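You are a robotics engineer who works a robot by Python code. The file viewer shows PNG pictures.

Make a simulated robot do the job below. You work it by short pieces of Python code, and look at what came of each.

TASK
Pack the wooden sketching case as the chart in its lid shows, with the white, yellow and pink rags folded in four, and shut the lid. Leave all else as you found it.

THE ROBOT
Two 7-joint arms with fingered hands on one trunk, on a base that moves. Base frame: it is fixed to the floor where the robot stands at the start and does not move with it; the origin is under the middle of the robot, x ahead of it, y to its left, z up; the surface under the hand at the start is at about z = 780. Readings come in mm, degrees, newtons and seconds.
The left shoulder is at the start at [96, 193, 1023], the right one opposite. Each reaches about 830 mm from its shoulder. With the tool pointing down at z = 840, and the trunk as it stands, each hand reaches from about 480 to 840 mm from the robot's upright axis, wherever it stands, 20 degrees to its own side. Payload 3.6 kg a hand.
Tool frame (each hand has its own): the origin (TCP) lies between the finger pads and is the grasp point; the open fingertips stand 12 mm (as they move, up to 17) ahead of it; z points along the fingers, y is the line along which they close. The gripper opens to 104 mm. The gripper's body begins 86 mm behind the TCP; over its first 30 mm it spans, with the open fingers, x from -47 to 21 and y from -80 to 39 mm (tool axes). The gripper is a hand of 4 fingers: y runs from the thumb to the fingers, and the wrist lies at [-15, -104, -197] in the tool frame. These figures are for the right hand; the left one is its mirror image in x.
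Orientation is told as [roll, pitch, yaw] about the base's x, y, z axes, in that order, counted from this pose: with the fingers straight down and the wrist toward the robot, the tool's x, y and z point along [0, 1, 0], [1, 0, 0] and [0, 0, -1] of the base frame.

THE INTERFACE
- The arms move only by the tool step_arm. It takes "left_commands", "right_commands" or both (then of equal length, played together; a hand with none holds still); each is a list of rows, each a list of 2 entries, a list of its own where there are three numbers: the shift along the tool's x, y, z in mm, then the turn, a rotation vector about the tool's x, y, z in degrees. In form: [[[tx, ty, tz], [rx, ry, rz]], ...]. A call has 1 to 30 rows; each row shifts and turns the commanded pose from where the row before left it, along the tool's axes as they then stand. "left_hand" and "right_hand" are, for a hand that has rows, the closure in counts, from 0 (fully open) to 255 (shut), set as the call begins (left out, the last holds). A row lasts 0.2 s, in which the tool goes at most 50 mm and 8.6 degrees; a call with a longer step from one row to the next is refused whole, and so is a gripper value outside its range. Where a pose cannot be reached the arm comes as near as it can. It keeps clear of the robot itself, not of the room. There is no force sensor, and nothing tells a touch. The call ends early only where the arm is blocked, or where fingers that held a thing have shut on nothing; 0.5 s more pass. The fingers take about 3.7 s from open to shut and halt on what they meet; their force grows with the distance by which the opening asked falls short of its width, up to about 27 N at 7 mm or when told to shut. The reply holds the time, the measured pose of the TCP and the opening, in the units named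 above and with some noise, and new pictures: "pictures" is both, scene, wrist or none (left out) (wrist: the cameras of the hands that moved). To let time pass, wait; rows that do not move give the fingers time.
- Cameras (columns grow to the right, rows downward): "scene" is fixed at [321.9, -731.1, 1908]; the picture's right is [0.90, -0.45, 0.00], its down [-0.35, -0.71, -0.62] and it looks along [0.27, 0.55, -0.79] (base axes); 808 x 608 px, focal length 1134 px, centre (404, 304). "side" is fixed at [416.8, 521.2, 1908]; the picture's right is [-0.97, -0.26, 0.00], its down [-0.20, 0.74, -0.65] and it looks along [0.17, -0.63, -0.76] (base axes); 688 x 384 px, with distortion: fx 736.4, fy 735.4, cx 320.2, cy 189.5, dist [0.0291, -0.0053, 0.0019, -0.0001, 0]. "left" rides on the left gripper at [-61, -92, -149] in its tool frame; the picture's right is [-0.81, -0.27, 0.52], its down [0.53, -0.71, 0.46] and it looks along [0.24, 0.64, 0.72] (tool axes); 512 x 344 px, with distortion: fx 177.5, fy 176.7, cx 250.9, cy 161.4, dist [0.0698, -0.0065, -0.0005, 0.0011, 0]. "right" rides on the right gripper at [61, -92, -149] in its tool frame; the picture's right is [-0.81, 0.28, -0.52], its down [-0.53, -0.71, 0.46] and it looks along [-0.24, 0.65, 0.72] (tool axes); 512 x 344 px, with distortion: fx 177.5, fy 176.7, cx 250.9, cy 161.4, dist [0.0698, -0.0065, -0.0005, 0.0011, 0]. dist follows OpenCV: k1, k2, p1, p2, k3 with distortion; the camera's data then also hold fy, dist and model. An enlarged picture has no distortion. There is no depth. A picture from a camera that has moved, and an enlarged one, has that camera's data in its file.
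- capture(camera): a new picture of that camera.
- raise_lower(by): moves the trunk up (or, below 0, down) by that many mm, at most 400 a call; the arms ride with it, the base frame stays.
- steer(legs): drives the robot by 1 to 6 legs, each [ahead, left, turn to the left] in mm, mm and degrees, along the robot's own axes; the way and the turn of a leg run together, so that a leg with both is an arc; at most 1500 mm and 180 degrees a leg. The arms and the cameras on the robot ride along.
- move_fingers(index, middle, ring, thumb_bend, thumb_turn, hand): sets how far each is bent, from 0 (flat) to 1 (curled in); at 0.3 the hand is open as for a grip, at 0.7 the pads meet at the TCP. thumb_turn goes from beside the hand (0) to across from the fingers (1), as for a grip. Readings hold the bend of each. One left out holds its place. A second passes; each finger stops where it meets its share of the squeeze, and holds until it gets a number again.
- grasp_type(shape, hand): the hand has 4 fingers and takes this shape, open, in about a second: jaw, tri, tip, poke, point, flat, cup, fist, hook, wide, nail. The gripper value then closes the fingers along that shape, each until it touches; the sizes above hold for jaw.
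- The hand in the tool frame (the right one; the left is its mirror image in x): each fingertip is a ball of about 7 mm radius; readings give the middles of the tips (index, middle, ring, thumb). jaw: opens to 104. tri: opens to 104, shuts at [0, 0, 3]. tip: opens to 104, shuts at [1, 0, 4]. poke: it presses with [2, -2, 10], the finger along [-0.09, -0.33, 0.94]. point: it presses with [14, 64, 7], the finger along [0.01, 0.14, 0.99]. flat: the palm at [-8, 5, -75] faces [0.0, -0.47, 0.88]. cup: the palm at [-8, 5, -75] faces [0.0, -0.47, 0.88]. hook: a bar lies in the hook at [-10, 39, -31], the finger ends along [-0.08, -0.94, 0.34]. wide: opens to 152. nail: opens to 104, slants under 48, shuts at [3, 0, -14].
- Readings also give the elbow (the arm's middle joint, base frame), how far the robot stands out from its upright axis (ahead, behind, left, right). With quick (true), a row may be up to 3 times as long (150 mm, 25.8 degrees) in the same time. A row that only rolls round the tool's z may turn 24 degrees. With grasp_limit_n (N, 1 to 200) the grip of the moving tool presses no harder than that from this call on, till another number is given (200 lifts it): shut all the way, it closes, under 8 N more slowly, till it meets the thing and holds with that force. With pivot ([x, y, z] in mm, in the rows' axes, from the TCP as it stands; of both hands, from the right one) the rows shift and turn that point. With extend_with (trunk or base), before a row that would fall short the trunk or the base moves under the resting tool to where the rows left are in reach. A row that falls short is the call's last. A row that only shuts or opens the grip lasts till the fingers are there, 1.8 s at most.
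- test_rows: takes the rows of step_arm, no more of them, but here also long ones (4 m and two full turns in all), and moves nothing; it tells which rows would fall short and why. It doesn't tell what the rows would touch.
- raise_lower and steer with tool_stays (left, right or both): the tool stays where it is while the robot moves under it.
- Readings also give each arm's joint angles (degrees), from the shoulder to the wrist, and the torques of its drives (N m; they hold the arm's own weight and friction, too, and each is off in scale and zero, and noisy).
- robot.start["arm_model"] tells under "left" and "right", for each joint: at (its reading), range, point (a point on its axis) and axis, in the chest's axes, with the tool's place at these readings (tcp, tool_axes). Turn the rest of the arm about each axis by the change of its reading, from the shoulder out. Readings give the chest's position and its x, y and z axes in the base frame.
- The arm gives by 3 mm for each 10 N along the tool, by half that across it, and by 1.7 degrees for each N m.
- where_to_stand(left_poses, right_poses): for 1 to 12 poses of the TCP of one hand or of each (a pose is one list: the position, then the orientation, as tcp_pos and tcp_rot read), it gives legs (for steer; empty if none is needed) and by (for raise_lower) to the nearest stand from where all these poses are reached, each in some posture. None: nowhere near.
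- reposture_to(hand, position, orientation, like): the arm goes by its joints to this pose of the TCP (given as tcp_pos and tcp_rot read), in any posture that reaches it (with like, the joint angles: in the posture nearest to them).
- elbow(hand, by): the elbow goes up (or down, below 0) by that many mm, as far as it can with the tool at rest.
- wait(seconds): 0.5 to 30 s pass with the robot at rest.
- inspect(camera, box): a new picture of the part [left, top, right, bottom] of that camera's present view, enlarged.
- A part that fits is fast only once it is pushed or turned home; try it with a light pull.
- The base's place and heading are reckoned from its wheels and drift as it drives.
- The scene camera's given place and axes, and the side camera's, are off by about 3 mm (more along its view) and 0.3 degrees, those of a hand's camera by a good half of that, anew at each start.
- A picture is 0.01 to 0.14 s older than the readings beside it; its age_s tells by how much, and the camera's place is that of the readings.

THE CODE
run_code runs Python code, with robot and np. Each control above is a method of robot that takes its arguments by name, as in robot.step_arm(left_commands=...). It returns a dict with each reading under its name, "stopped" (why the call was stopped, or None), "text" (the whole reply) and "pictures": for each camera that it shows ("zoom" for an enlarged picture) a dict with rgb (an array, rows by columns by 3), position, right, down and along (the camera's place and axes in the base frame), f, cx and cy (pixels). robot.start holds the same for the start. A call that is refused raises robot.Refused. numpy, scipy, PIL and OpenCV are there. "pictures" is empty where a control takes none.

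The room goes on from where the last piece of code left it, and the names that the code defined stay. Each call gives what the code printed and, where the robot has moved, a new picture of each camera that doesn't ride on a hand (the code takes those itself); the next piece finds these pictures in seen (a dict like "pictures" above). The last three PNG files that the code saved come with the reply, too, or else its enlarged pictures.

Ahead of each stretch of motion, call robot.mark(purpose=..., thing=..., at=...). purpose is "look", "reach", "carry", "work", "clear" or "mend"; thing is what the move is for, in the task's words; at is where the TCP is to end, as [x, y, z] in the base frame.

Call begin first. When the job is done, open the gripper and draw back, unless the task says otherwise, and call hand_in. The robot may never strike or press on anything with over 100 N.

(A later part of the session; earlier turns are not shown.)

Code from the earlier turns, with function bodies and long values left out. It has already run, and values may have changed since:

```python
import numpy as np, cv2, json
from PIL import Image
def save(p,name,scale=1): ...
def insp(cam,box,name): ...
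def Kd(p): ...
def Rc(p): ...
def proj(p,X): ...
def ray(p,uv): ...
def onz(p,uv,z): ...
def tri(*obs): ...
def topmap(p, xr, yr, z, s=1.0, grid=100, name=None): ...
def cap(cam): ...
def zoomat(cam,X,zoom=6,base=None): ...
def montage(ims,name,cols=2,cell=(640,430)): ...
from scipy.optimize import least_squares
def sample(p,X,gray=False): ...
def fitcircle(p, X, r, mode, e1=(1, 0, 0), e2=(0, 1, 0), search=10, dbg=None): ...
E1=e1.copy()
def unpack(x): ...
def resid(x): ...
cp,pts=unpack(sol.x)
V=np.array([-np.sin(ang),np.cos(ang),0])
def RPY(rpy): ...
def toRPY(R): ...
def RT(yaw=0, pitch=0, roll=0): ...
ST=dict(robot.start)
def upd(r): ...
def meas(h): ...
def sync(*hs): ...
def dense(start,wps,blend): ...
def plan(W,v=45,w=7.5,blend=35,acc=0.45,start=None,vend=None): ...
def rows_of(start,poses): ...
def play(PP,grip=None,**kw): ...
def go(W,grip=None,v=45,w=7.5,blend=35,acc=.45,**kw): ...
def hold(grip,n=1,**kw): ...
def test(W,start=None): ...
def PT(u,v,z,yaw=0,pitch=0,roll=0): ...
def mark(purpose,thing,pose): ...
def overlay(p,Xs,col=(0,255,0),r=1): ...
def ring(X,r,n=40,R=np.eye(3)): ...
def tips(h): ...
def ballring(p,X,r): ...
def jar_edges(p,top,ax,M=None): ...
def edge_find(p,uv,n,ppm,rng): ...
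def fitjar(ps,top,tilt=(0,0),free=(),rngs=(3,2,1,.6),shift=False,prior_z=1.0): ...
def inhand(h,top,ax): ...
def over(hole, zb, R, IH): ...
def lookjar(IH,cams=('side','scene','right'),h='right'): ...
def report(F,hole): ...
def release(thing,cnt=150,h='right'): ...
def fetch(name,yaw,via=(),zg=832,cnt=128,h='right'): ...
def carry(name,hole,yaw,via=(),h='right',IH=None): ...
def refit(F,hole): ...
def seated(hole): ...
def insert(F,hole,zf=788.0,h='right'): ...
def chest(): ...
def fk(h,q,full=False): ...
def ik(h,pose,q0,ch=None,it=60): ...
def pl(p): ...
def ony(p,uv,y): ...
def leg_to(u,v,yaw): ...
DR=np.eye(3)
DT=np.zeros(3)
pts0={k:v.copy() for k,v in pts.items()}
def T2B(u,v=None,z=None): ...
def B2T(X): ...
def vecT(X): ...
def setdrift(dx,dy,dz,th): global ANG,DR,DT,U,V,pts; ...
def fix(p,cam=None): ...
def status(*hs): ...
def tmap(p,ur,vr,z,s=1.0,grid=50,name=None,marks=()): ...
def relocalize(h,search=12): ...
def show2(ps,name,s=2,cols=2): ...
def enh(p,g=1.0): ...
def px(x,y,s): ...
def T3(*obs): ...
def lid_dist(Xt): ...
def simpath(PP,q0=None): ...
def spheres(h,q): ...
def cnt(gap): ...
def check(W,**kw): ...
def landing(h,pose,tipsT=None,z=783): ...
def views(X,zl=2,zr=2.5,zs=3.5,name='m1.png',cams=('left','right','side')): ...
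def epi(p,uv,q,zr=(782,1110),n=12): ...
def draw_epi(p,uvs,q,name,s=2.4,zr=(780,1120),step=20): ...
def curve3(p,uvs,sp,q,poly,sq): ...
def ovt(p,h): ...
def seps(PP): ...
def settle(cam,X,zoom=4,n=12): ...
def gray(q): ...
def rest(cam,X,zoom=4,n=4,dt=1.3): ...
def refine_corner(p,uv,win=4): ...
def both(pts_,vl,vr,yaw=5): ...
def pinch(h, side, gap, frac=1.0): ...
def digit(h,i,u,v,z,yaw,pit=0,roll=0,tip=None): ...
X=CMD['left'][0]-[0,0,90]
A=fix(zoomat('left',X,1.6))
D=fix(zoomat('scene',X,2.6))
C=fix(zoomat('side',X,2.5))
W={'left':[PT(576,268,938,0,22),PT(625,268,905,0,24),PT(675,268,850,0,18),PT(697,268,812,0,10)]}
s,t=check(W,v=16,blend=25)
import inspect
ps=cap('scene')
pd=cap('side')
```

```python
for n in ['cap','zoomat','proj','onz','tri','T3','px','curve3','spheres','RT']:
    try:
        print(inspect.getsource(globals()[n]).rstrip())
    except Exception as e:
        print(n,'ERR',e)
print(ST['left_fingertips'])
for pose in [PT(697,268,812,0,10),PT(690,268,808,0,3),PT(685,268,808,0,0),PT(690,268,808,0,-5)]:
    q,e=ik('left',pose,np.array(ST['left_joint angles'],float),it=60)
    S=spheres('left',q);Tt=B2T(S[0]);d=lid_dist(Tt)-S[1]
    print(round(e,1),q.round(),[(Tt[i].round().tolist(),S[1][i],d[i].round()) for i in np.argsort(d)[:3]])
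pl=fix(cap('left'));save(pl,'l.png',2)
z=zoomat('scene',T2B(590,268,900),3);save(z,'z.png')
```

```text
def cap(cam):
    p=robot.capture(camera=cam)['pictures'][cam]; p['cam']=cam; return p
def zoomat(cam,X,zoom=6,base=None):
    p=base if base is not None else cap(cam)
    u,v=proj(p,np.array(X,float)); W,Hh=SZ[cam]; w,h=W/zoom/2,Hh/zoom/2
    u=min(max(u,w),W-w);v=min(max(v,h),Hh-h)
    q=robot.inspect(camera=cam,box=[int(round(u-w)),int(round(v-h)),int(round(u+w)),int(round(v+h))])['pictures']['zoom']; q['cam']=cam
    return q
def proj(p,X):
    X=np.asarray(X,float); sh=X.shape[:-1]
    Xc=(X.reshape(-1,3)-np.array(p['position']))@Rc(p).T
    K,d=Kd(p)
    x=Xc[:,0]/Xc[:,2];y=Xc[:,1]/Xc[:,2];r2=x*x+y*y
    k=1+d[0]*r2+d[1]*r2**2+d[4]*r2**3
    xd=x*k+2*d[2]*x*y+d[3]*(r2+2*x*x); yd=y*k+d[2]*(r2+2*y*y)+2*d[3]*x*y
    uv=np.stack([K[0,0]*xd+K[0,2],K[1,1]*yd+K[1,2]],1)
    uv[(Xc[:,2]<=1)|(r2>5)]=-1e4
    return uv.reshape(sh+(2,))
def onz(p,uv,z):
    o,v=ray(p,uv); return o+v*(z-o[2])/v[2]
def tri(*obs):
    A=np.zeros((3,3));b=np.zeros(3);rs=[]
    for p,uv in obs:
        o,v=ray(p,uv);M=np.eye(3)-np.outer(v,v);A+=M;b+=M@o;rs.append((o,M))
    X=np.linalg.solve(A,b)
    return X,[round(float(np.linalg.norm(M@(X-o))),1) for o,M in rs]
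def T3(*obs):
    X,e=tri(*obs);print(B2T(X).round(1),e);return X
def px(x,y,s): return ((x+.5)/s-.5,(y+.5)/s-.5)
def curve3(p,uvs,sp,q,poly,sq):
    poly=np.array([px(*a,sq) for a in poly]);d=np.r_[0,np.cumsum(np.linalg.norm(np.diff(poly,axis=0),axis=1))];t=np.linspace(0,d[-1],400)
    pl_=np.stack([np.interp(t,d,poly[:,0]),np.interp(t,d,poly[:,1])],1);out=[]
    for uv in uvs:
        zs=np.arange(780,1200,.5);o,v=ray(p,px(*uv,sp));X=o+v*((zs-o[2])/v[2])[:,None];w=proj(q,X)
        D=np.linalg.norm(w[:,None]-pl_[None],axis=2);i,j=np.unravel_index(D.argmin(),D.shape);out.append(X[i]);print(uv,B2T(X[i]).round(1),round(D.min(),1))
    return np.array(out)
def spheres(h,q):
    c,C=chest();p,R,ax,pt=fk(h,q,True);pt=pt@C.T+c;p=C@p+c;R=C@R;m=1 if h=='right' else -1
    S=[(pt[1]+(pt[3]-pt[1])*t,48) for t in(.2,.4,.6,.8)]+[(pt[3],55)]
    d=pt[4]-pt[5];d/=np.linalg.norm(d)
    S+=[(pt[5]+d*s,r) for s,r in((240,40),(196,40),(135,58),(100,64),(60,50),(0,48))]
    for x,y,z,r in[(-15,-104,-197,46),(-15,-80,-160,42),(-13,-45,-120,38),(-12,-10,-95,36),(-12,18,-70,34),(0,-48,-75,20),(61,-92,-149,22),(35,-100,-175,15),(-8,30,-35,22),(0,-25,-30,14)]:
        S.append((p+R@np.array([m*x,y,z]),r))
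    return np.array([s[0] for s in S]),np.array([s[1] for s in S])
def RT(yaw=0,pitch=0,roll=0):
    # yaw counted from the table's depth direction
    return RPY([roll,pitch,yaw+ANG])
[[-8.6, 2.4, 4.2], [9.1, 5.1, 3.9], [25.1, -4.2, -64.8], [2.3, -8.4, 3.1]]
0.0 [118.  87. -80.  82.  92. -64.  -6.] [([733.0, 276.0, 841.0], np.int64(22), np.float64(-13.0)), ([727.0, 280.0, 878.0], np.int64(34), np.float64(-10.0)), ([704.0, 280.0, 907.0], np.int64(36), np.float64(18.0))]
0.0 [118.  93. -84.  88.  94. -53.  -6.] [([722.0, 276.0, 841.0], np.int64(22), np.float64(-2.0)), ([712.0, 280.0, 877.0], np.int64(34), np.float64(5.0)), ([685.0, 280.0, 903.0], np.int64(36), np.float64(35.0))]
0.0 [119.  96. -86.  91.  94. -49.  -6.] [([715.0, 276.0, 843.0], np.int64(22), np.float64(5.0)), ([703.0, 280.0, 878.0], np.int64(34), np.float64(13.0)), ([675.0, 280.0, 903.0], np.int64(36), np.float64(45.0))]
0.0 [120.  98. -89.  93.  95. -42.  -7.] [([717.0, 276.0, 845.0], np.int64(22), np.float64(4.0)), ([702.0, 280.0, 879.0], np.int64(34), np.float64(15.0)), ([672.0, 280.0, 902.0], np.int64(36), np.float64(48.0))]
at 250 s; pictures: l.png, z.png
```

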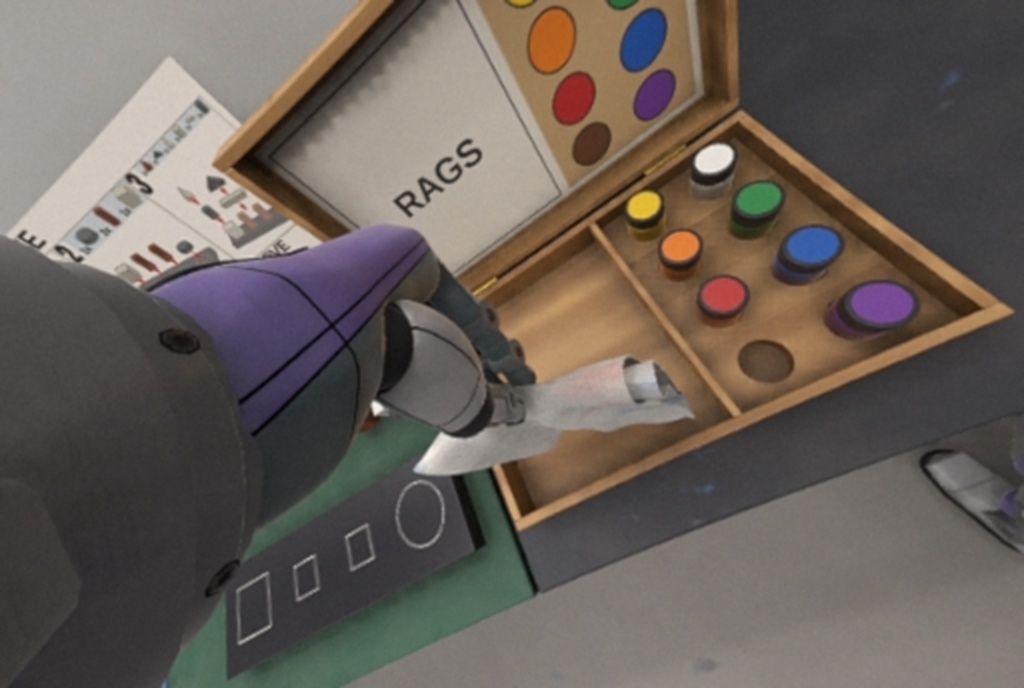

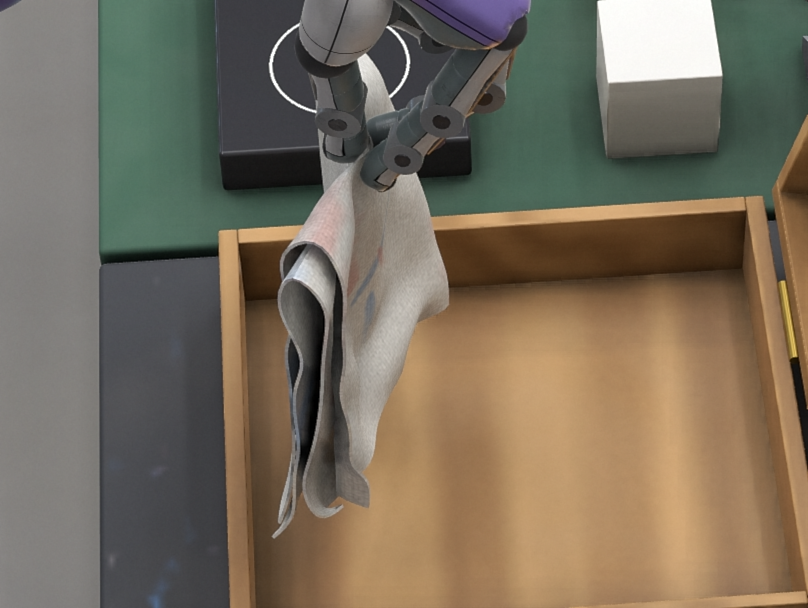

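```python
W={'left':[PT(582,268,940,0,16),PT(622,268,905,0,22),PT(668,268,850,0,15),PT(686,268,807,0,1)]}
s,t=check(W,v=22,blend=20)
assert s['ik']<2 and s['lid']>=0
mark('carry','white rag',W['left'][-1])
go(W,v=22,blend=20)
status('left')
z=zoomat('scene',T2B(620,268,810),3);save(z,'z.png')
pl=fix(cap('left'));save(pl,'l.png',2)
```

```text
{'ik': 0, 'lid': 3, 'arms': 414, 'wall': 333, 'q': {'left': array([113.,  95., -81.,  90.,  95., -50.,  -6.])}, 'elb': {'left': array([ 301.,  230., 1027.])}} every row is in reach
left T [686.8 267.7 808.4] rpy [-0.1  0.7 -0.1] err [ 0.8 -0.3  1.4] [-0.2 -0.2 -0.1] gap 0.0 q [108.9, 94.8, -76.7, 90.1, 95.4, -49.4, -6.5] elb [ 301.  230. 1028.]
t 252.8 stopped None
at 253 s; pictures: scene, side, z.png, l.png
```

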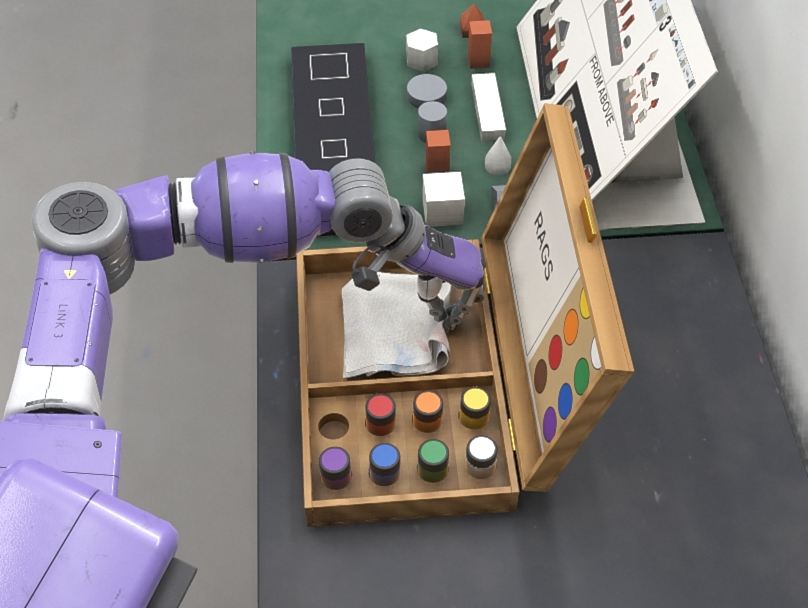

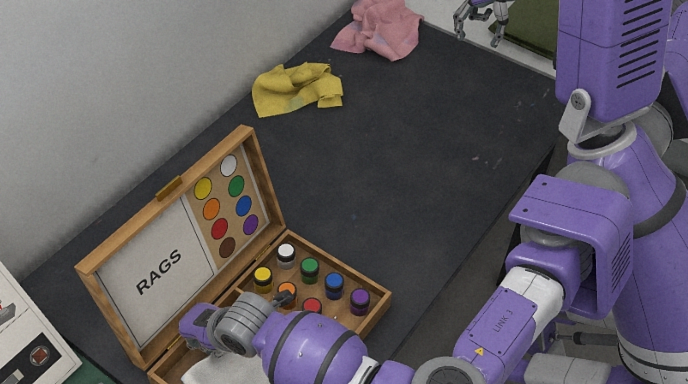

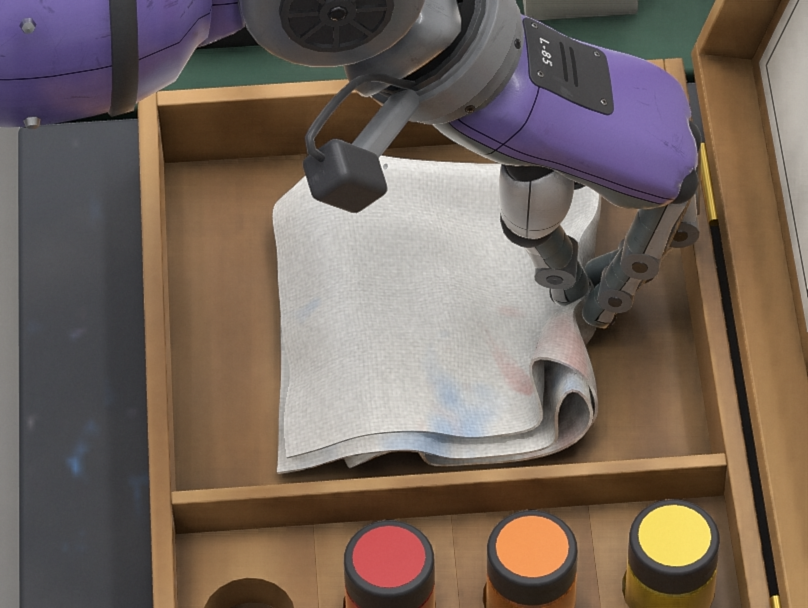

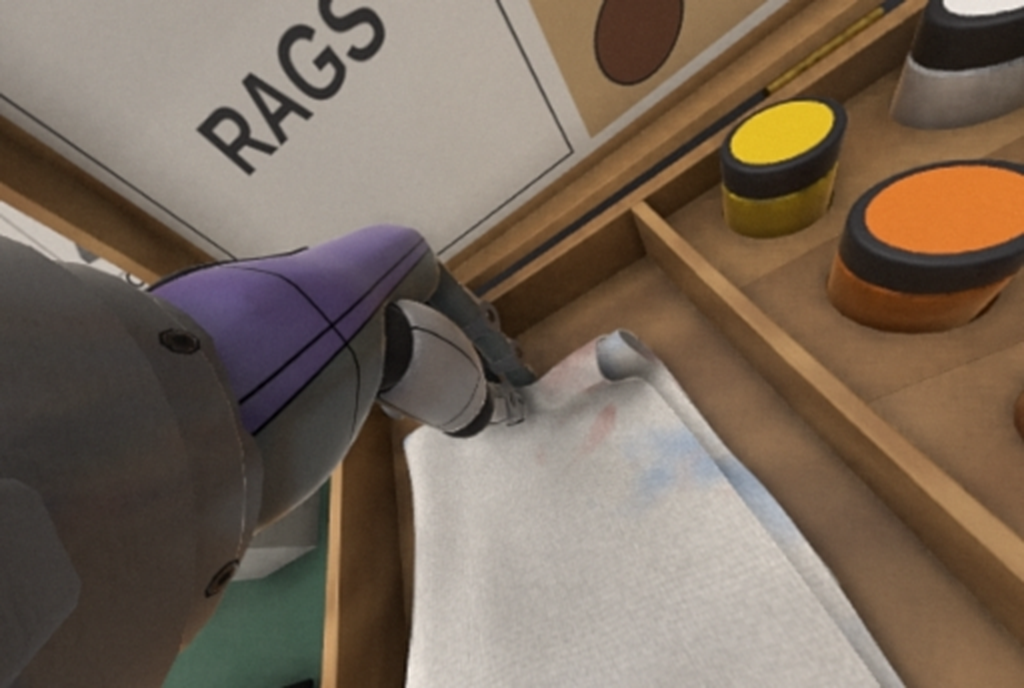

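```python
mark('clear','white rag',PT(672,268,880,0,3))
play({'left':[PT(685,268,807,0,1),PT(684,268,807,0,1),PT(683,268,807,0,1),PT(683,268,808,0,1)]},{'left':cnt(24)})
go({'left':[PT(683,268,835,0,1),PT(672,266,875,0,3)]},v=25,blend=12)
status('left')
z=zoomat('scene',T2B(620,268,810),3);save(z,'z.png')
pl=fix(cap('left'));save(pl,'l.png',2)
```

```text
left T [672.8 266.  875.1] rpy [ 0.1  2.9 -0.1] err [0.8 0.  0.1] [ 0.1 -0.1 -0.1] gap 24.2 q [112.5, 95.6, -67.4, 91.0, 94.2, -64.4, -4.9] elb [ 297.  230. 1034.]
t 256.5 stopped None
at 256 s; pictures: scene, side, z.png, l.png
```

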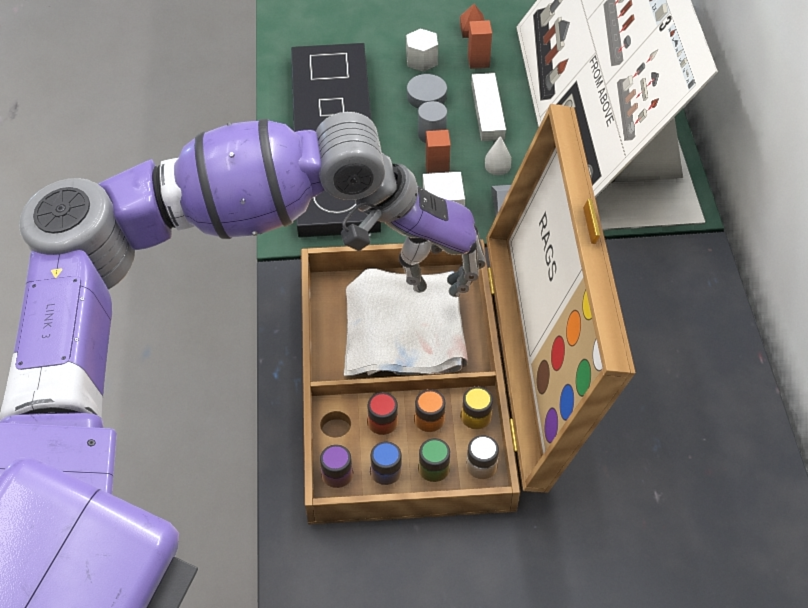

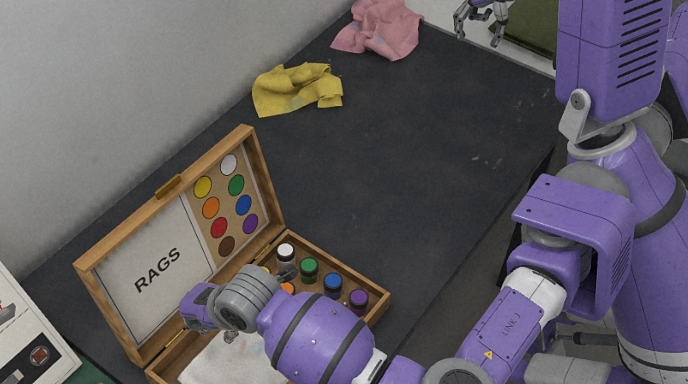

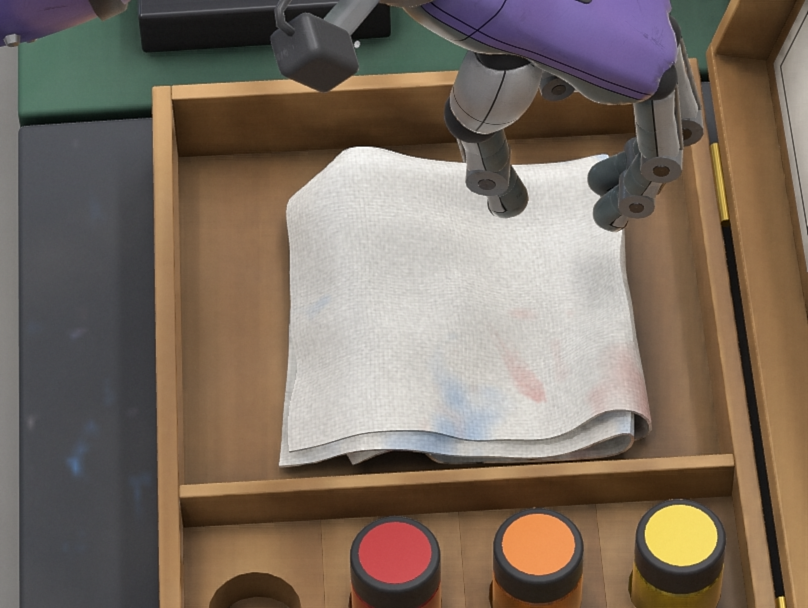

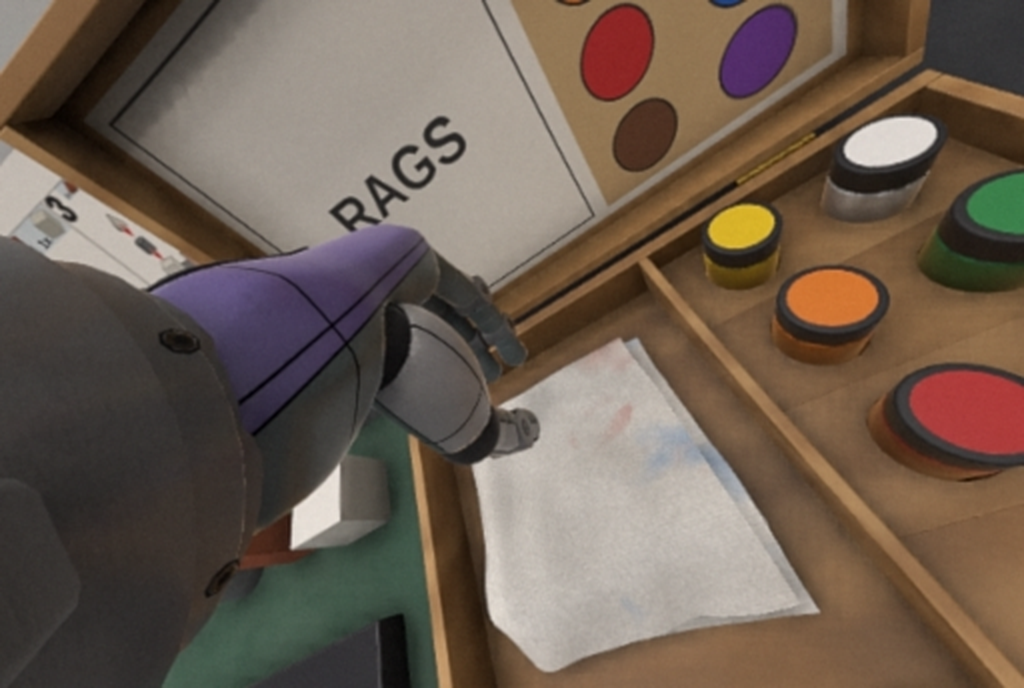

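```python
ps=fix(cap('scene'))
z1=fix(zoomat('scene',T2B(600,290,795),6));z2=fix(zoomat('left',T2B(570,320,795),4));z3=fix(zoomat('side',T2B(600,290,795),5));z4=fix(zoomat('scene',T2B(620,200,795),6))
montage([enh(z1),enh(z2),enh(z3),enh(z4)],'m1.png',cell=(760,540))
J0={'L4':(701.1,125.2),'L3':(647.8,125.2),'L2':(594.5,125.2),'R4':(701.1,61.3),'R3':(647.8,61.3),'R2':(594.5,61.3),'R1':(541.1,61.3)}
im=tmap(fix(zoomat('scene',T2B(620,267,795),3.5)),(490,760),(140,400),796,s=3,name='t.png')
```

```text
at 256 s; pictures: m1.png, t.png
```

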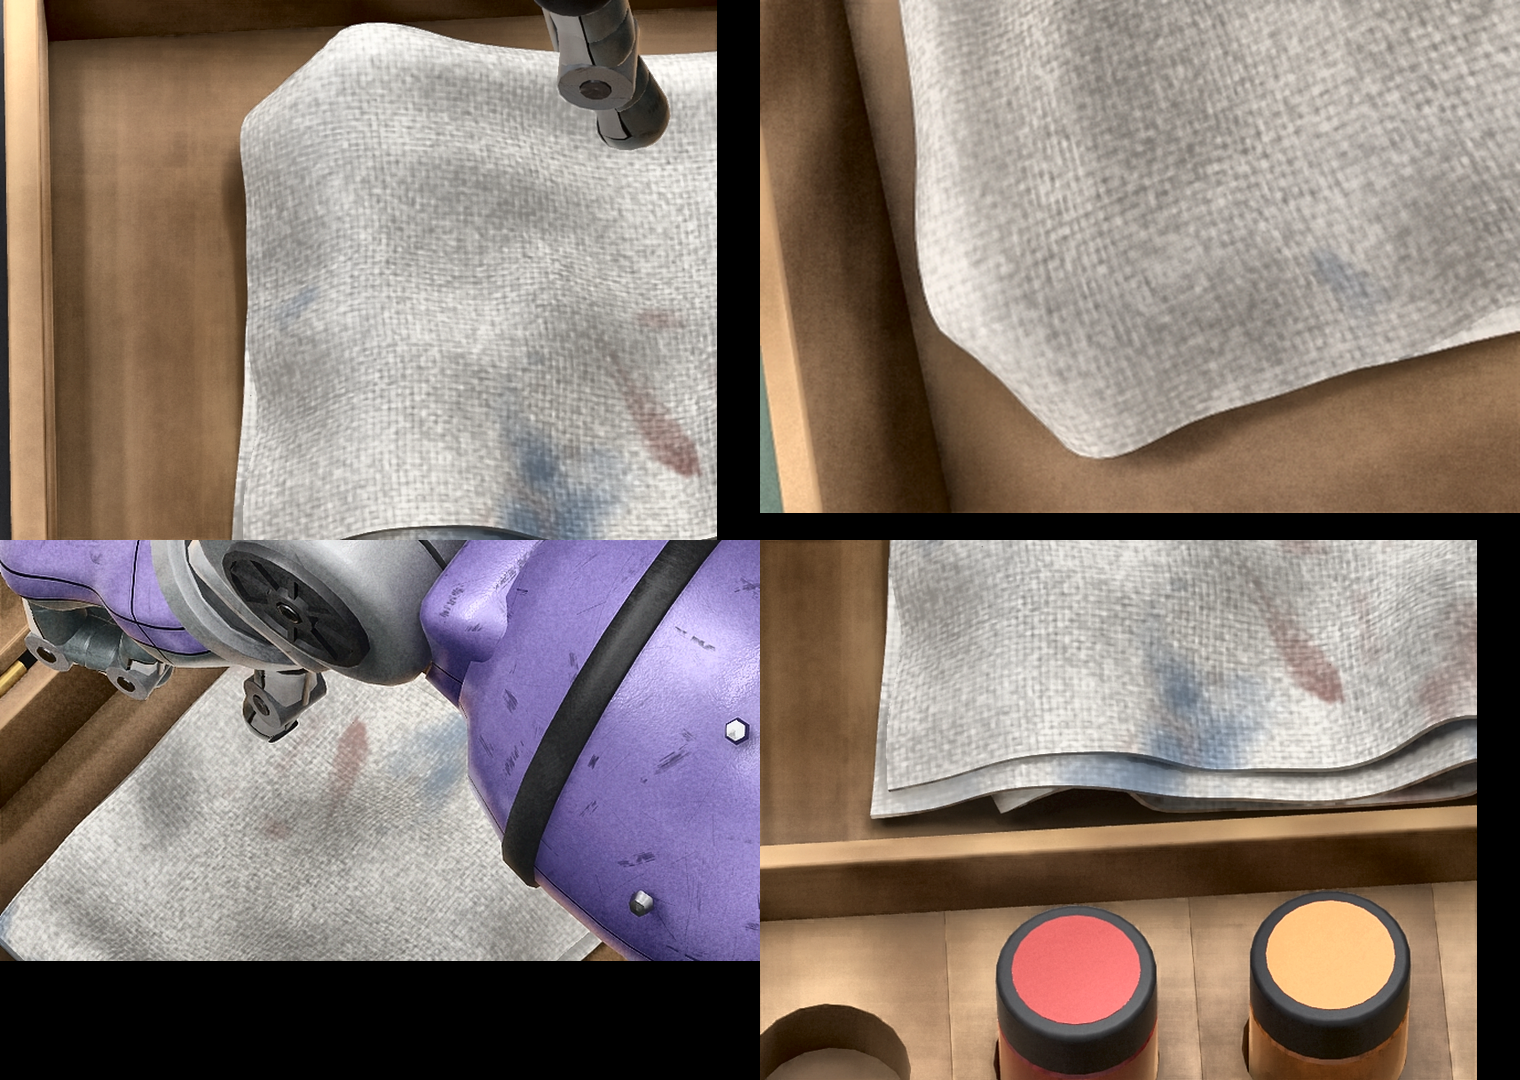

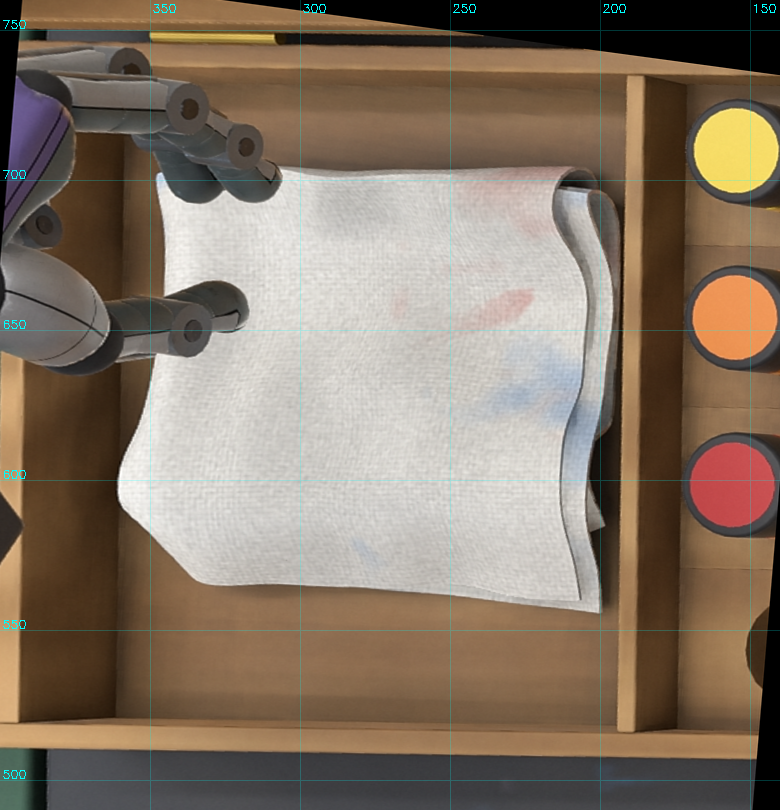

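```python
z1=fix(zoomat('left',T2B(600,200,792),6));z2=fix(zoomat('scene',T2B(610,198,792),6));z3=fix(zoomat('left',T2B(680,200,795),6))
def crop(p,X,w,h,s):
    u,v=proj(p,X);im=np.asarray(p['rgb']).astype(np.uint8);a=im[max(0,int(v-h/2)):int(v+h/2),max(0,int(u-w/2)):int(u+w/2)]
    return cv2.resize(a,None,fx=s,fy=s,interpolation=cv2.INTER_CUBIC)
def gam(a,g=.7): return (255*(np.asarray(a)/255.)**g).astype(np.uint8)
montage([gam(z1['rgb']),gam(z3['rgb'])],'m1.png',cell=(768,516))
Image.fromarray(gam(crop(z2,T2B(630,198,792),780,200,2))).save('c.png')
for k,(u,v) in J0.items():
    q=fix(zoomat('scene',T2B(u,v,842),6));Y,rr,ql=fitcircle(q,T2B(u,v,842),13.4,-1,search=8);print(k,(B2T(Y)-[u,v,842]).round(1),round(rr,2),round(ql,2))
print({k:B2T(v).round(1).tolist() for k,v in pts.items()})
```

```text
L4 [ 3.1 -0.1  0. ] 13.4 1.0
L3 [3.  0.3 0. ] 13.41 1.0
L2 [2.9 1.1 0. ] 13.41 1.0
R4 [1.2 0.3 0. ] 13.42 1.0
R3 [1.7 0.7 0. ] 13.4 1.0
R2 [2.1 1.3 0. ] 13.39 1.0
R1 [1.2 1.9 0. ] 13.4 1.0
{'L1': [541.1, 125.2, 805.8], 'L2': [594.5, 125.2, 805.8], 'L3': [647.8, 125.2, 805.8], 'L4': [701.1, 125.2, 805.9], 'R1': [541.1, 61.3, 805.8], 'R2': [594.4, 61.4, 805.8], 'R3': [647.7, 61.3, 805.8], 'R4': [701.1, 61.3, 805.8], 'blue': [740.2, -42.0, 835.9], 'chL0': [773.4, 132.1, 867.5], 'chL1': [785.4, 132.0, 911.8], 'chL2': [797.3, 131.9, 956.1], 'chL3': [809.2, 131.8, 1000.4], 'chR0': [773.5, 69.5, 867.3], 'chR1': [785.3, 69.5, 911.7], 'chR2': [797.3, 69.4, 956.0], 'chR3': [809.1, 69.4, 1000.4], 'green': [791.0, -29.5, 836.0], 'orange': [786.9, -246.6, 836.0], 'purple': [563.4, -60.4, 836.0], 'red': [778.2, -116.3, 836.0], 'white': [637.7, -45.3, 836.0], 'yellow': [675.7, -171.1, 836.0], 'topL2': [595.0, 124.7, 842.2], 'topL3': [648.5, 124.7, 842.2], 'topL4': [701.8, 125.0, 842.2], 'topR1':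 [540.8, 60.8, 842.2], 'topR2': [595.2, 61.0, 842.2], 'topR3': [648.1, 61.3, 842.2], 'topR4': [700.9, 61.7, 842.2]}
at 256 s; pictures: m1.png, c.png
```

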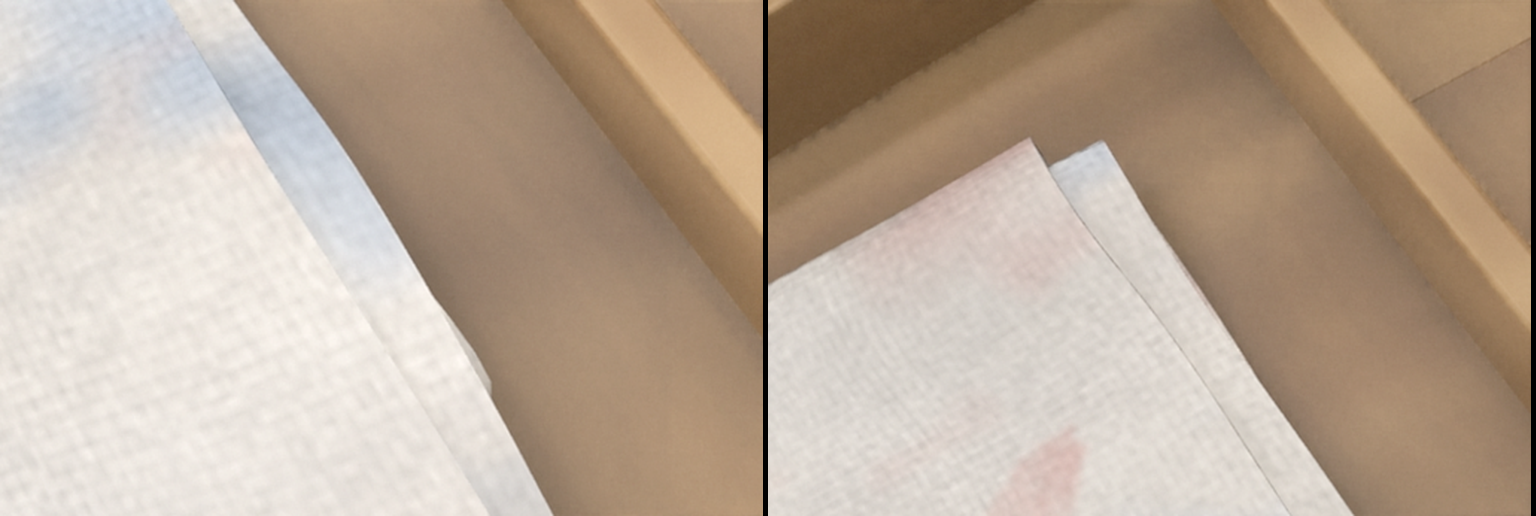

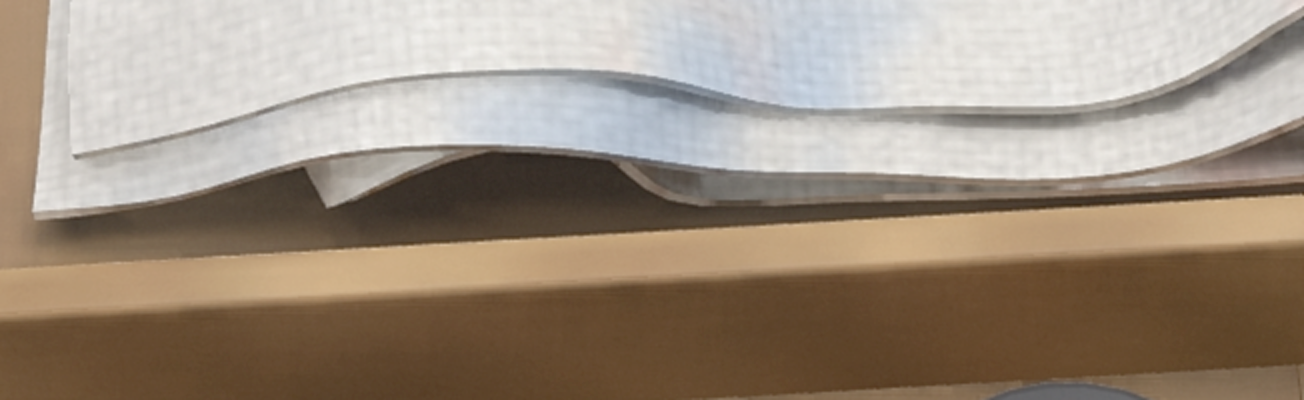

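```python
A=[];Bq=[]
for k,(u,v) in J0.items():
    q=fix(zoomat('scene',T2B(u,v,842.2),6));Y,rr,ql=fitcircle(q,T2B(u,v,842.2),13.4,-1,search=8);A.append(B2T(pts['top'+k])[:2]);Bq.append(B2T(Y)[:2])
A=np.array(A);Bq=np.array(Bq);c0=A.mean(0)
def rg(x,P): 
    a=np.radians(x[2]);return (P-c0)@np.array([[np.cos(a),np.sin(a)],[-np.sin(a),np.cos(a)]])+c0+x[:2]
s=least_squares(lambda x:(rg(x,A)-Bq).ravel(),[0,0,0]);print(s.x.round(2),s.fun.round(1));CS=s.x
print(rg(CS,np.array([[507,372],[735,372],[735,13],[507,13],[727,268]])).round(1))
for k in list(pts):
    if k[:2] in('ch','to') or (len(k)==2):
        t=B2T(pts[k]);t[:2]=rg(CS,t[:2]);pts[k]=T2B(*t);pts0[k]=DR.T@(pts[k]-DT)
for k in ['chL0','chR0','chL3','chR3']:
    q=fix(zoomat('left',pts[k],4));
    try:
        Y,rr,ql=fitcircle(q,pts[k],19.2,1,e1=DR@E1,e2=V,search=8);print(k,vecT(Y-pts[k]).round(1),round(rr,2),round(ql,2))
    except Exception as e: print(k,'x')
X=T2B(970,-330,790)
zs=fix(zoomat('side',X,5));zr=fix(zoomat('right',X,4))
montage([enh(zs),enh(zr)],'m1.png',cols=1,cell=(1100,640))
tmap(zs,(840,1100),(-500,-170),785,s=3,name='t.png');
```

```text
[ 1.83  0.87 -0.87] [ 0.  -0.1  0.  -0.1 -0.1 -0.  -0.   0.1  0.   0.   0.  -0.  -0.1  0. ]
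[[513.1 374.7]
 [741.1 371.3]
 [735.7  12.3]
 [507.7  15.8]
 [731.5 267.4]]
chL0 [-0.   1.5 -0.1] 19.33 1.0
chR0 [-0.   1.5 -0. ] 19.4 1.0
chL3 [-2.1 -8.  -7.7] 19.2 nan
chR3 [-2.1 -8.  -7.7] 19.2 nan
at 256 s; pictures: m1.png, t.png
```

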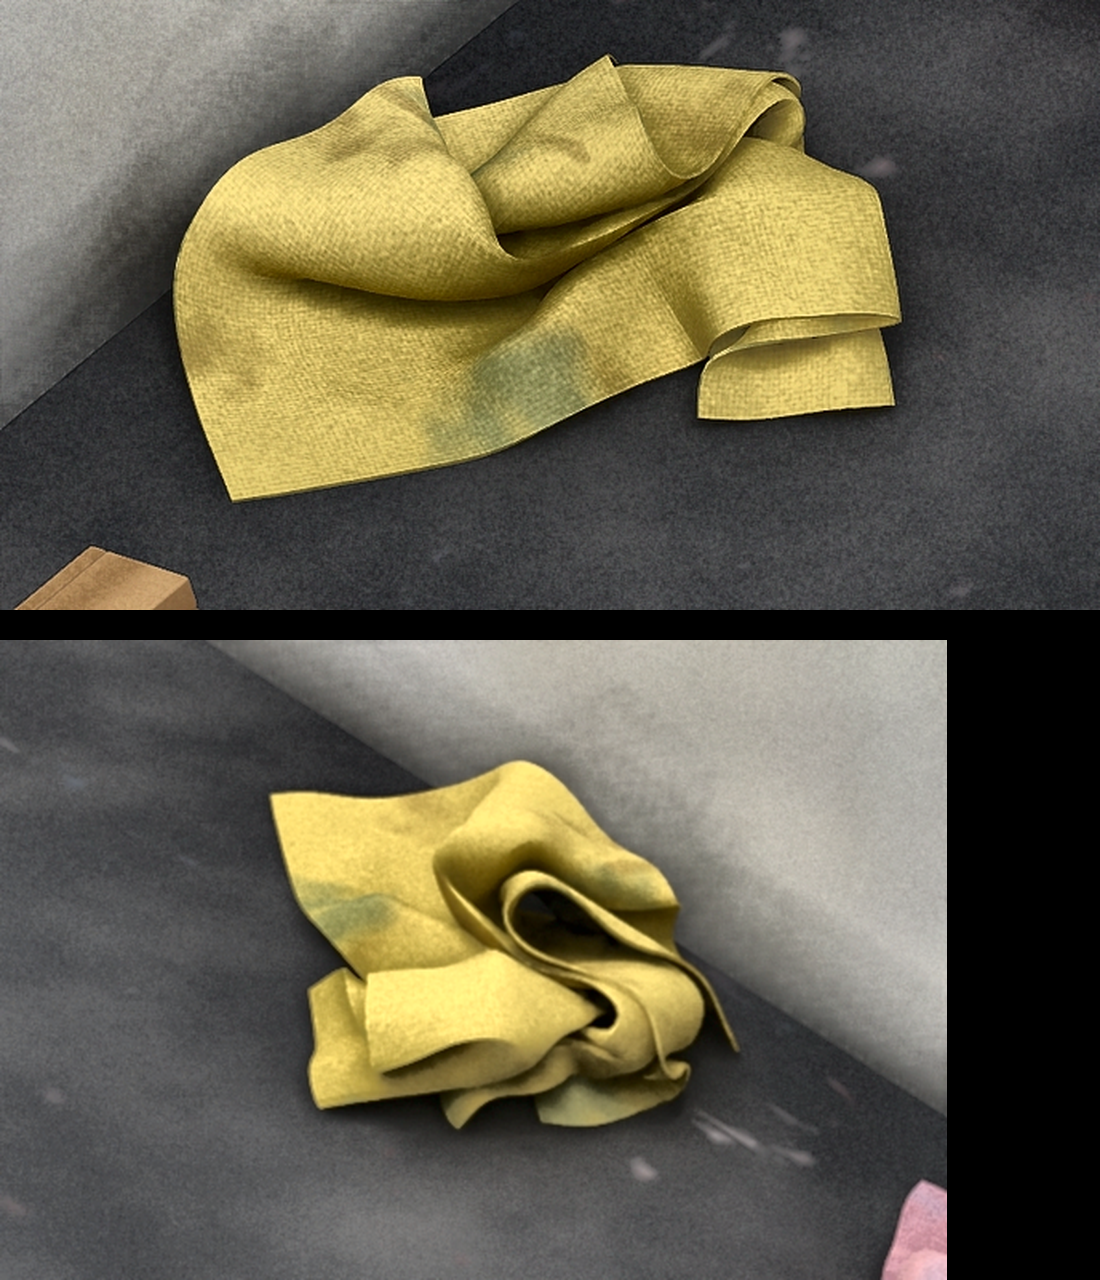

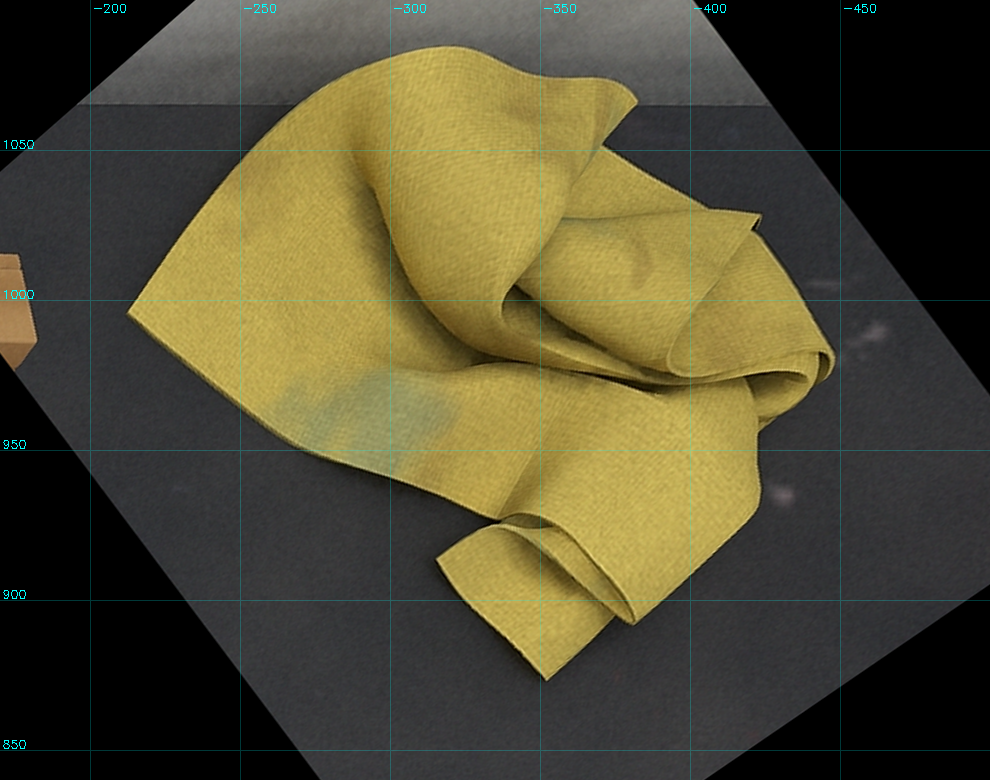

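```python
ss=1100/688;sr=640/344
print('A');T3((zs,px(232,500,ss)),(zr,px(271,794-640,sr)))
print('B');T3((zs,px(895,405,ss)),(zr,px(320,1107-640,sr)))
print('U');T3((zs,px(697,417,ss)),(zr,px(310,990-640,sr)))
print('topfold hem');T3((zs,px(901,320,ss)),(zr,px(368,975-640,sr)))
print('topfold other');T3((zs,px(878,190,ss)),(zr,px(375,1072-640,sr)))
def tst(h,poses):
    for name,p in poses:
        q,e=ik(h,p,np.array([10,-10,-50,40,90,-60,0.]) if False else np.array(ST[h+'_joint angles'],float),it=150)
        t=test({h:[PT(640,200,960,0,5),PT(700,-100,950,0,0),(p[0]+[0,0,70],p[1]),p]}) if h=='left' else test({h:[(p[0]+[0,0,70],p[1]),p]})
        print(name,round(e,1),q.round(),' | '.join(l[:330] for l in t.split('\n') if 'fingertips' not in l))
tst('left',[(y,PT(1003,-238,791,y,-1)) for y in(0,-20,-35,-60,-90)])
print([k for k in ST if 'chest' in k or 'stands' in k or 'trunk' in k]);print({k:ST[k] for k in ST if 'chest' in k or 'stands' in k or 'trunk' in k or 'robot' in k})
```

```text
A
[ 997.4 -214.   783.3] [0.0, 0.0]
B
[ 873.9 -353.4  783.7] [0.0, 0.0]
U
[ 912.4 -313.2  787.4] [0.2, 0.2]
topfold hem
[ 879.8 -356.3  820.9] [8.9, 8.9]
topfold other
[ 886.9 -376.2  819.4] [17.3, 17.3]
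0 12.6 [123. -10. -92.   7.  77. -50.  22.] left hand would fall short: row 3, 4 (row 3: the arm is stretched; short by 12.0 mm and 0.0 degrees; the last pose is in reach with the trunk moved by -50.0 mm; with extend_with the robot looks for a place from which the rows are in reach)
-20 17.9 [122.  -8. -81.   4.  87. -48. -11.] left hand would fall short: row 3, 4 (row 3: the arm is stretched; short by 16.0 mm and 1.0 degrees; the last pose is in reach with the trunk moved by -100.0 mm; with extend_with the robot looks for a place from which the rows are in reach)
-35 30.2 [120.   1. -77.  20.  89. -51. -22.] left hand would fall short: row 3, 4 (row 3: the arm is stretched; short by 29.0 mm and 3.0 degrees; the last pose is in reach with the trunk moved by -150.0 mm; with extend_with the robot looks for a place from which the rows are in reach)
-60 55.1 [120.  -2. -71.   9. 103. -60. -60.] left hand would fall short: row 3, 4 (row 3: the arm is stretched; short by 56.0 mm and 10.0 degrees; no clear posture reaches the last pose from here; it does with the base 100.0 mm ahead and 0.0 to the left and the trunk moved by -150.0; with extend_with the robot looks for a place from which the rows are in reach)
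-90 100.0 [122.  -3. -68.   4. 105. -77. -88.] left hand would fall short: row 3, 4 (row 3: the arm is stretched; short by 89.0 mm and 23.0 degrees; no clear posture reaches the last pose from here; it does with the base 200.0 mm ahead and 0.0 to the left; with extend_with the robot looks for a place from which the rows are in reach)
['trunk travel left (down, up)', 'stands out', 'chest position', 'chest axes']
{'trunk travel left (down, up)': [-250.0, 286.0], 'robot x, y, heading': [86.6, -335.1, -21.0], 'stands out': [560.0, 290.0, 610.0, 570.0], 'chest position': [161.2, -362.3, 1034.7], 'chest axes': [[0.7483, -0.2867, -0.5982], [0.3578, 0.9338, 0.0], [0.5586, -0.214, 0.8013]]}
at 256 s; pictures: scene, side
```

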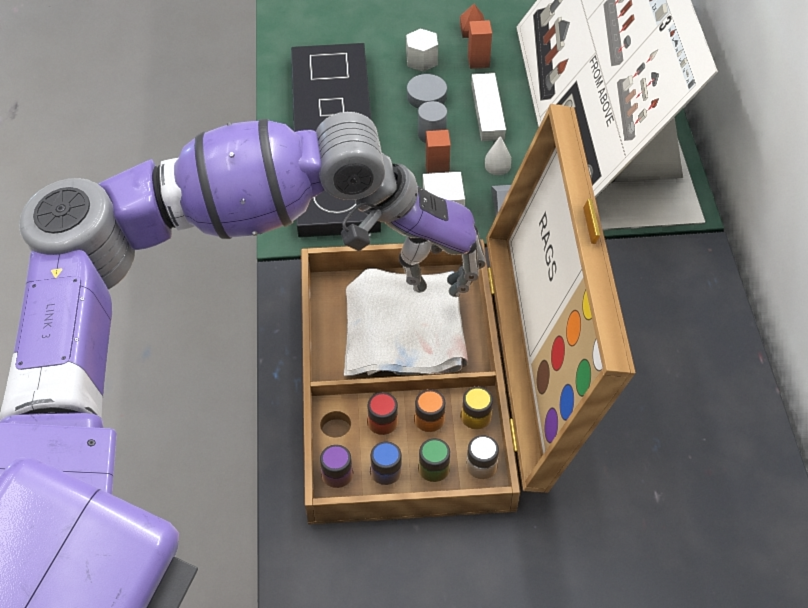

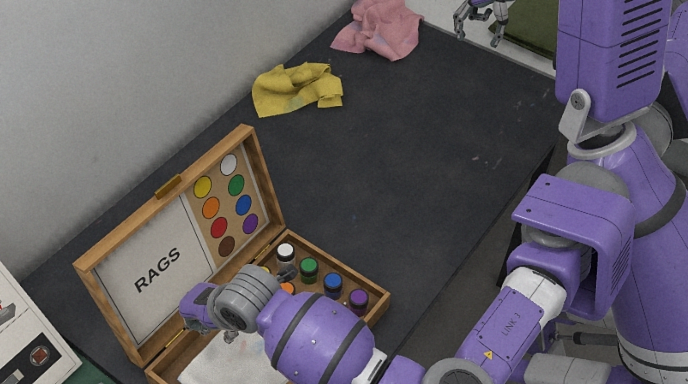

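```python
T3((zs,px(901,320,ss)),(zr,px(375,1072-640,sr)))
z1=fix(zoomat('side',T2B(420,-350,720),3.5));z2=fix(cap('right'));z3=fix(zoomat('side',T2B(450,-600,720),5))
z1=overlay(z1,[T2B(452,v,z) for v in range(-700,0,50) for z in(782,742,702)],r=1)
montage([gam(z1['rgb'],.55),gam(z3['rgb'],.5)],'m1.png',cols=1,cell=(1100,615))
print(B2T(np.array(cap('side')['position'])))
print(robot.where_to_stand(left_poses=[list(PT(1003,-238,791)[0])+list(toRPY(RT(-35,-1,0)))])['text'][:500])
```

```text
[ 881.9 -366.8  801.2] [0.1, 0.1]
[ 202.42865353  640.42504749 1908.13024517]
legs: [[150.0, 0.0, 0.0]]
by: 0.0
at 256 s; pictures: scene, side, m1.png
```

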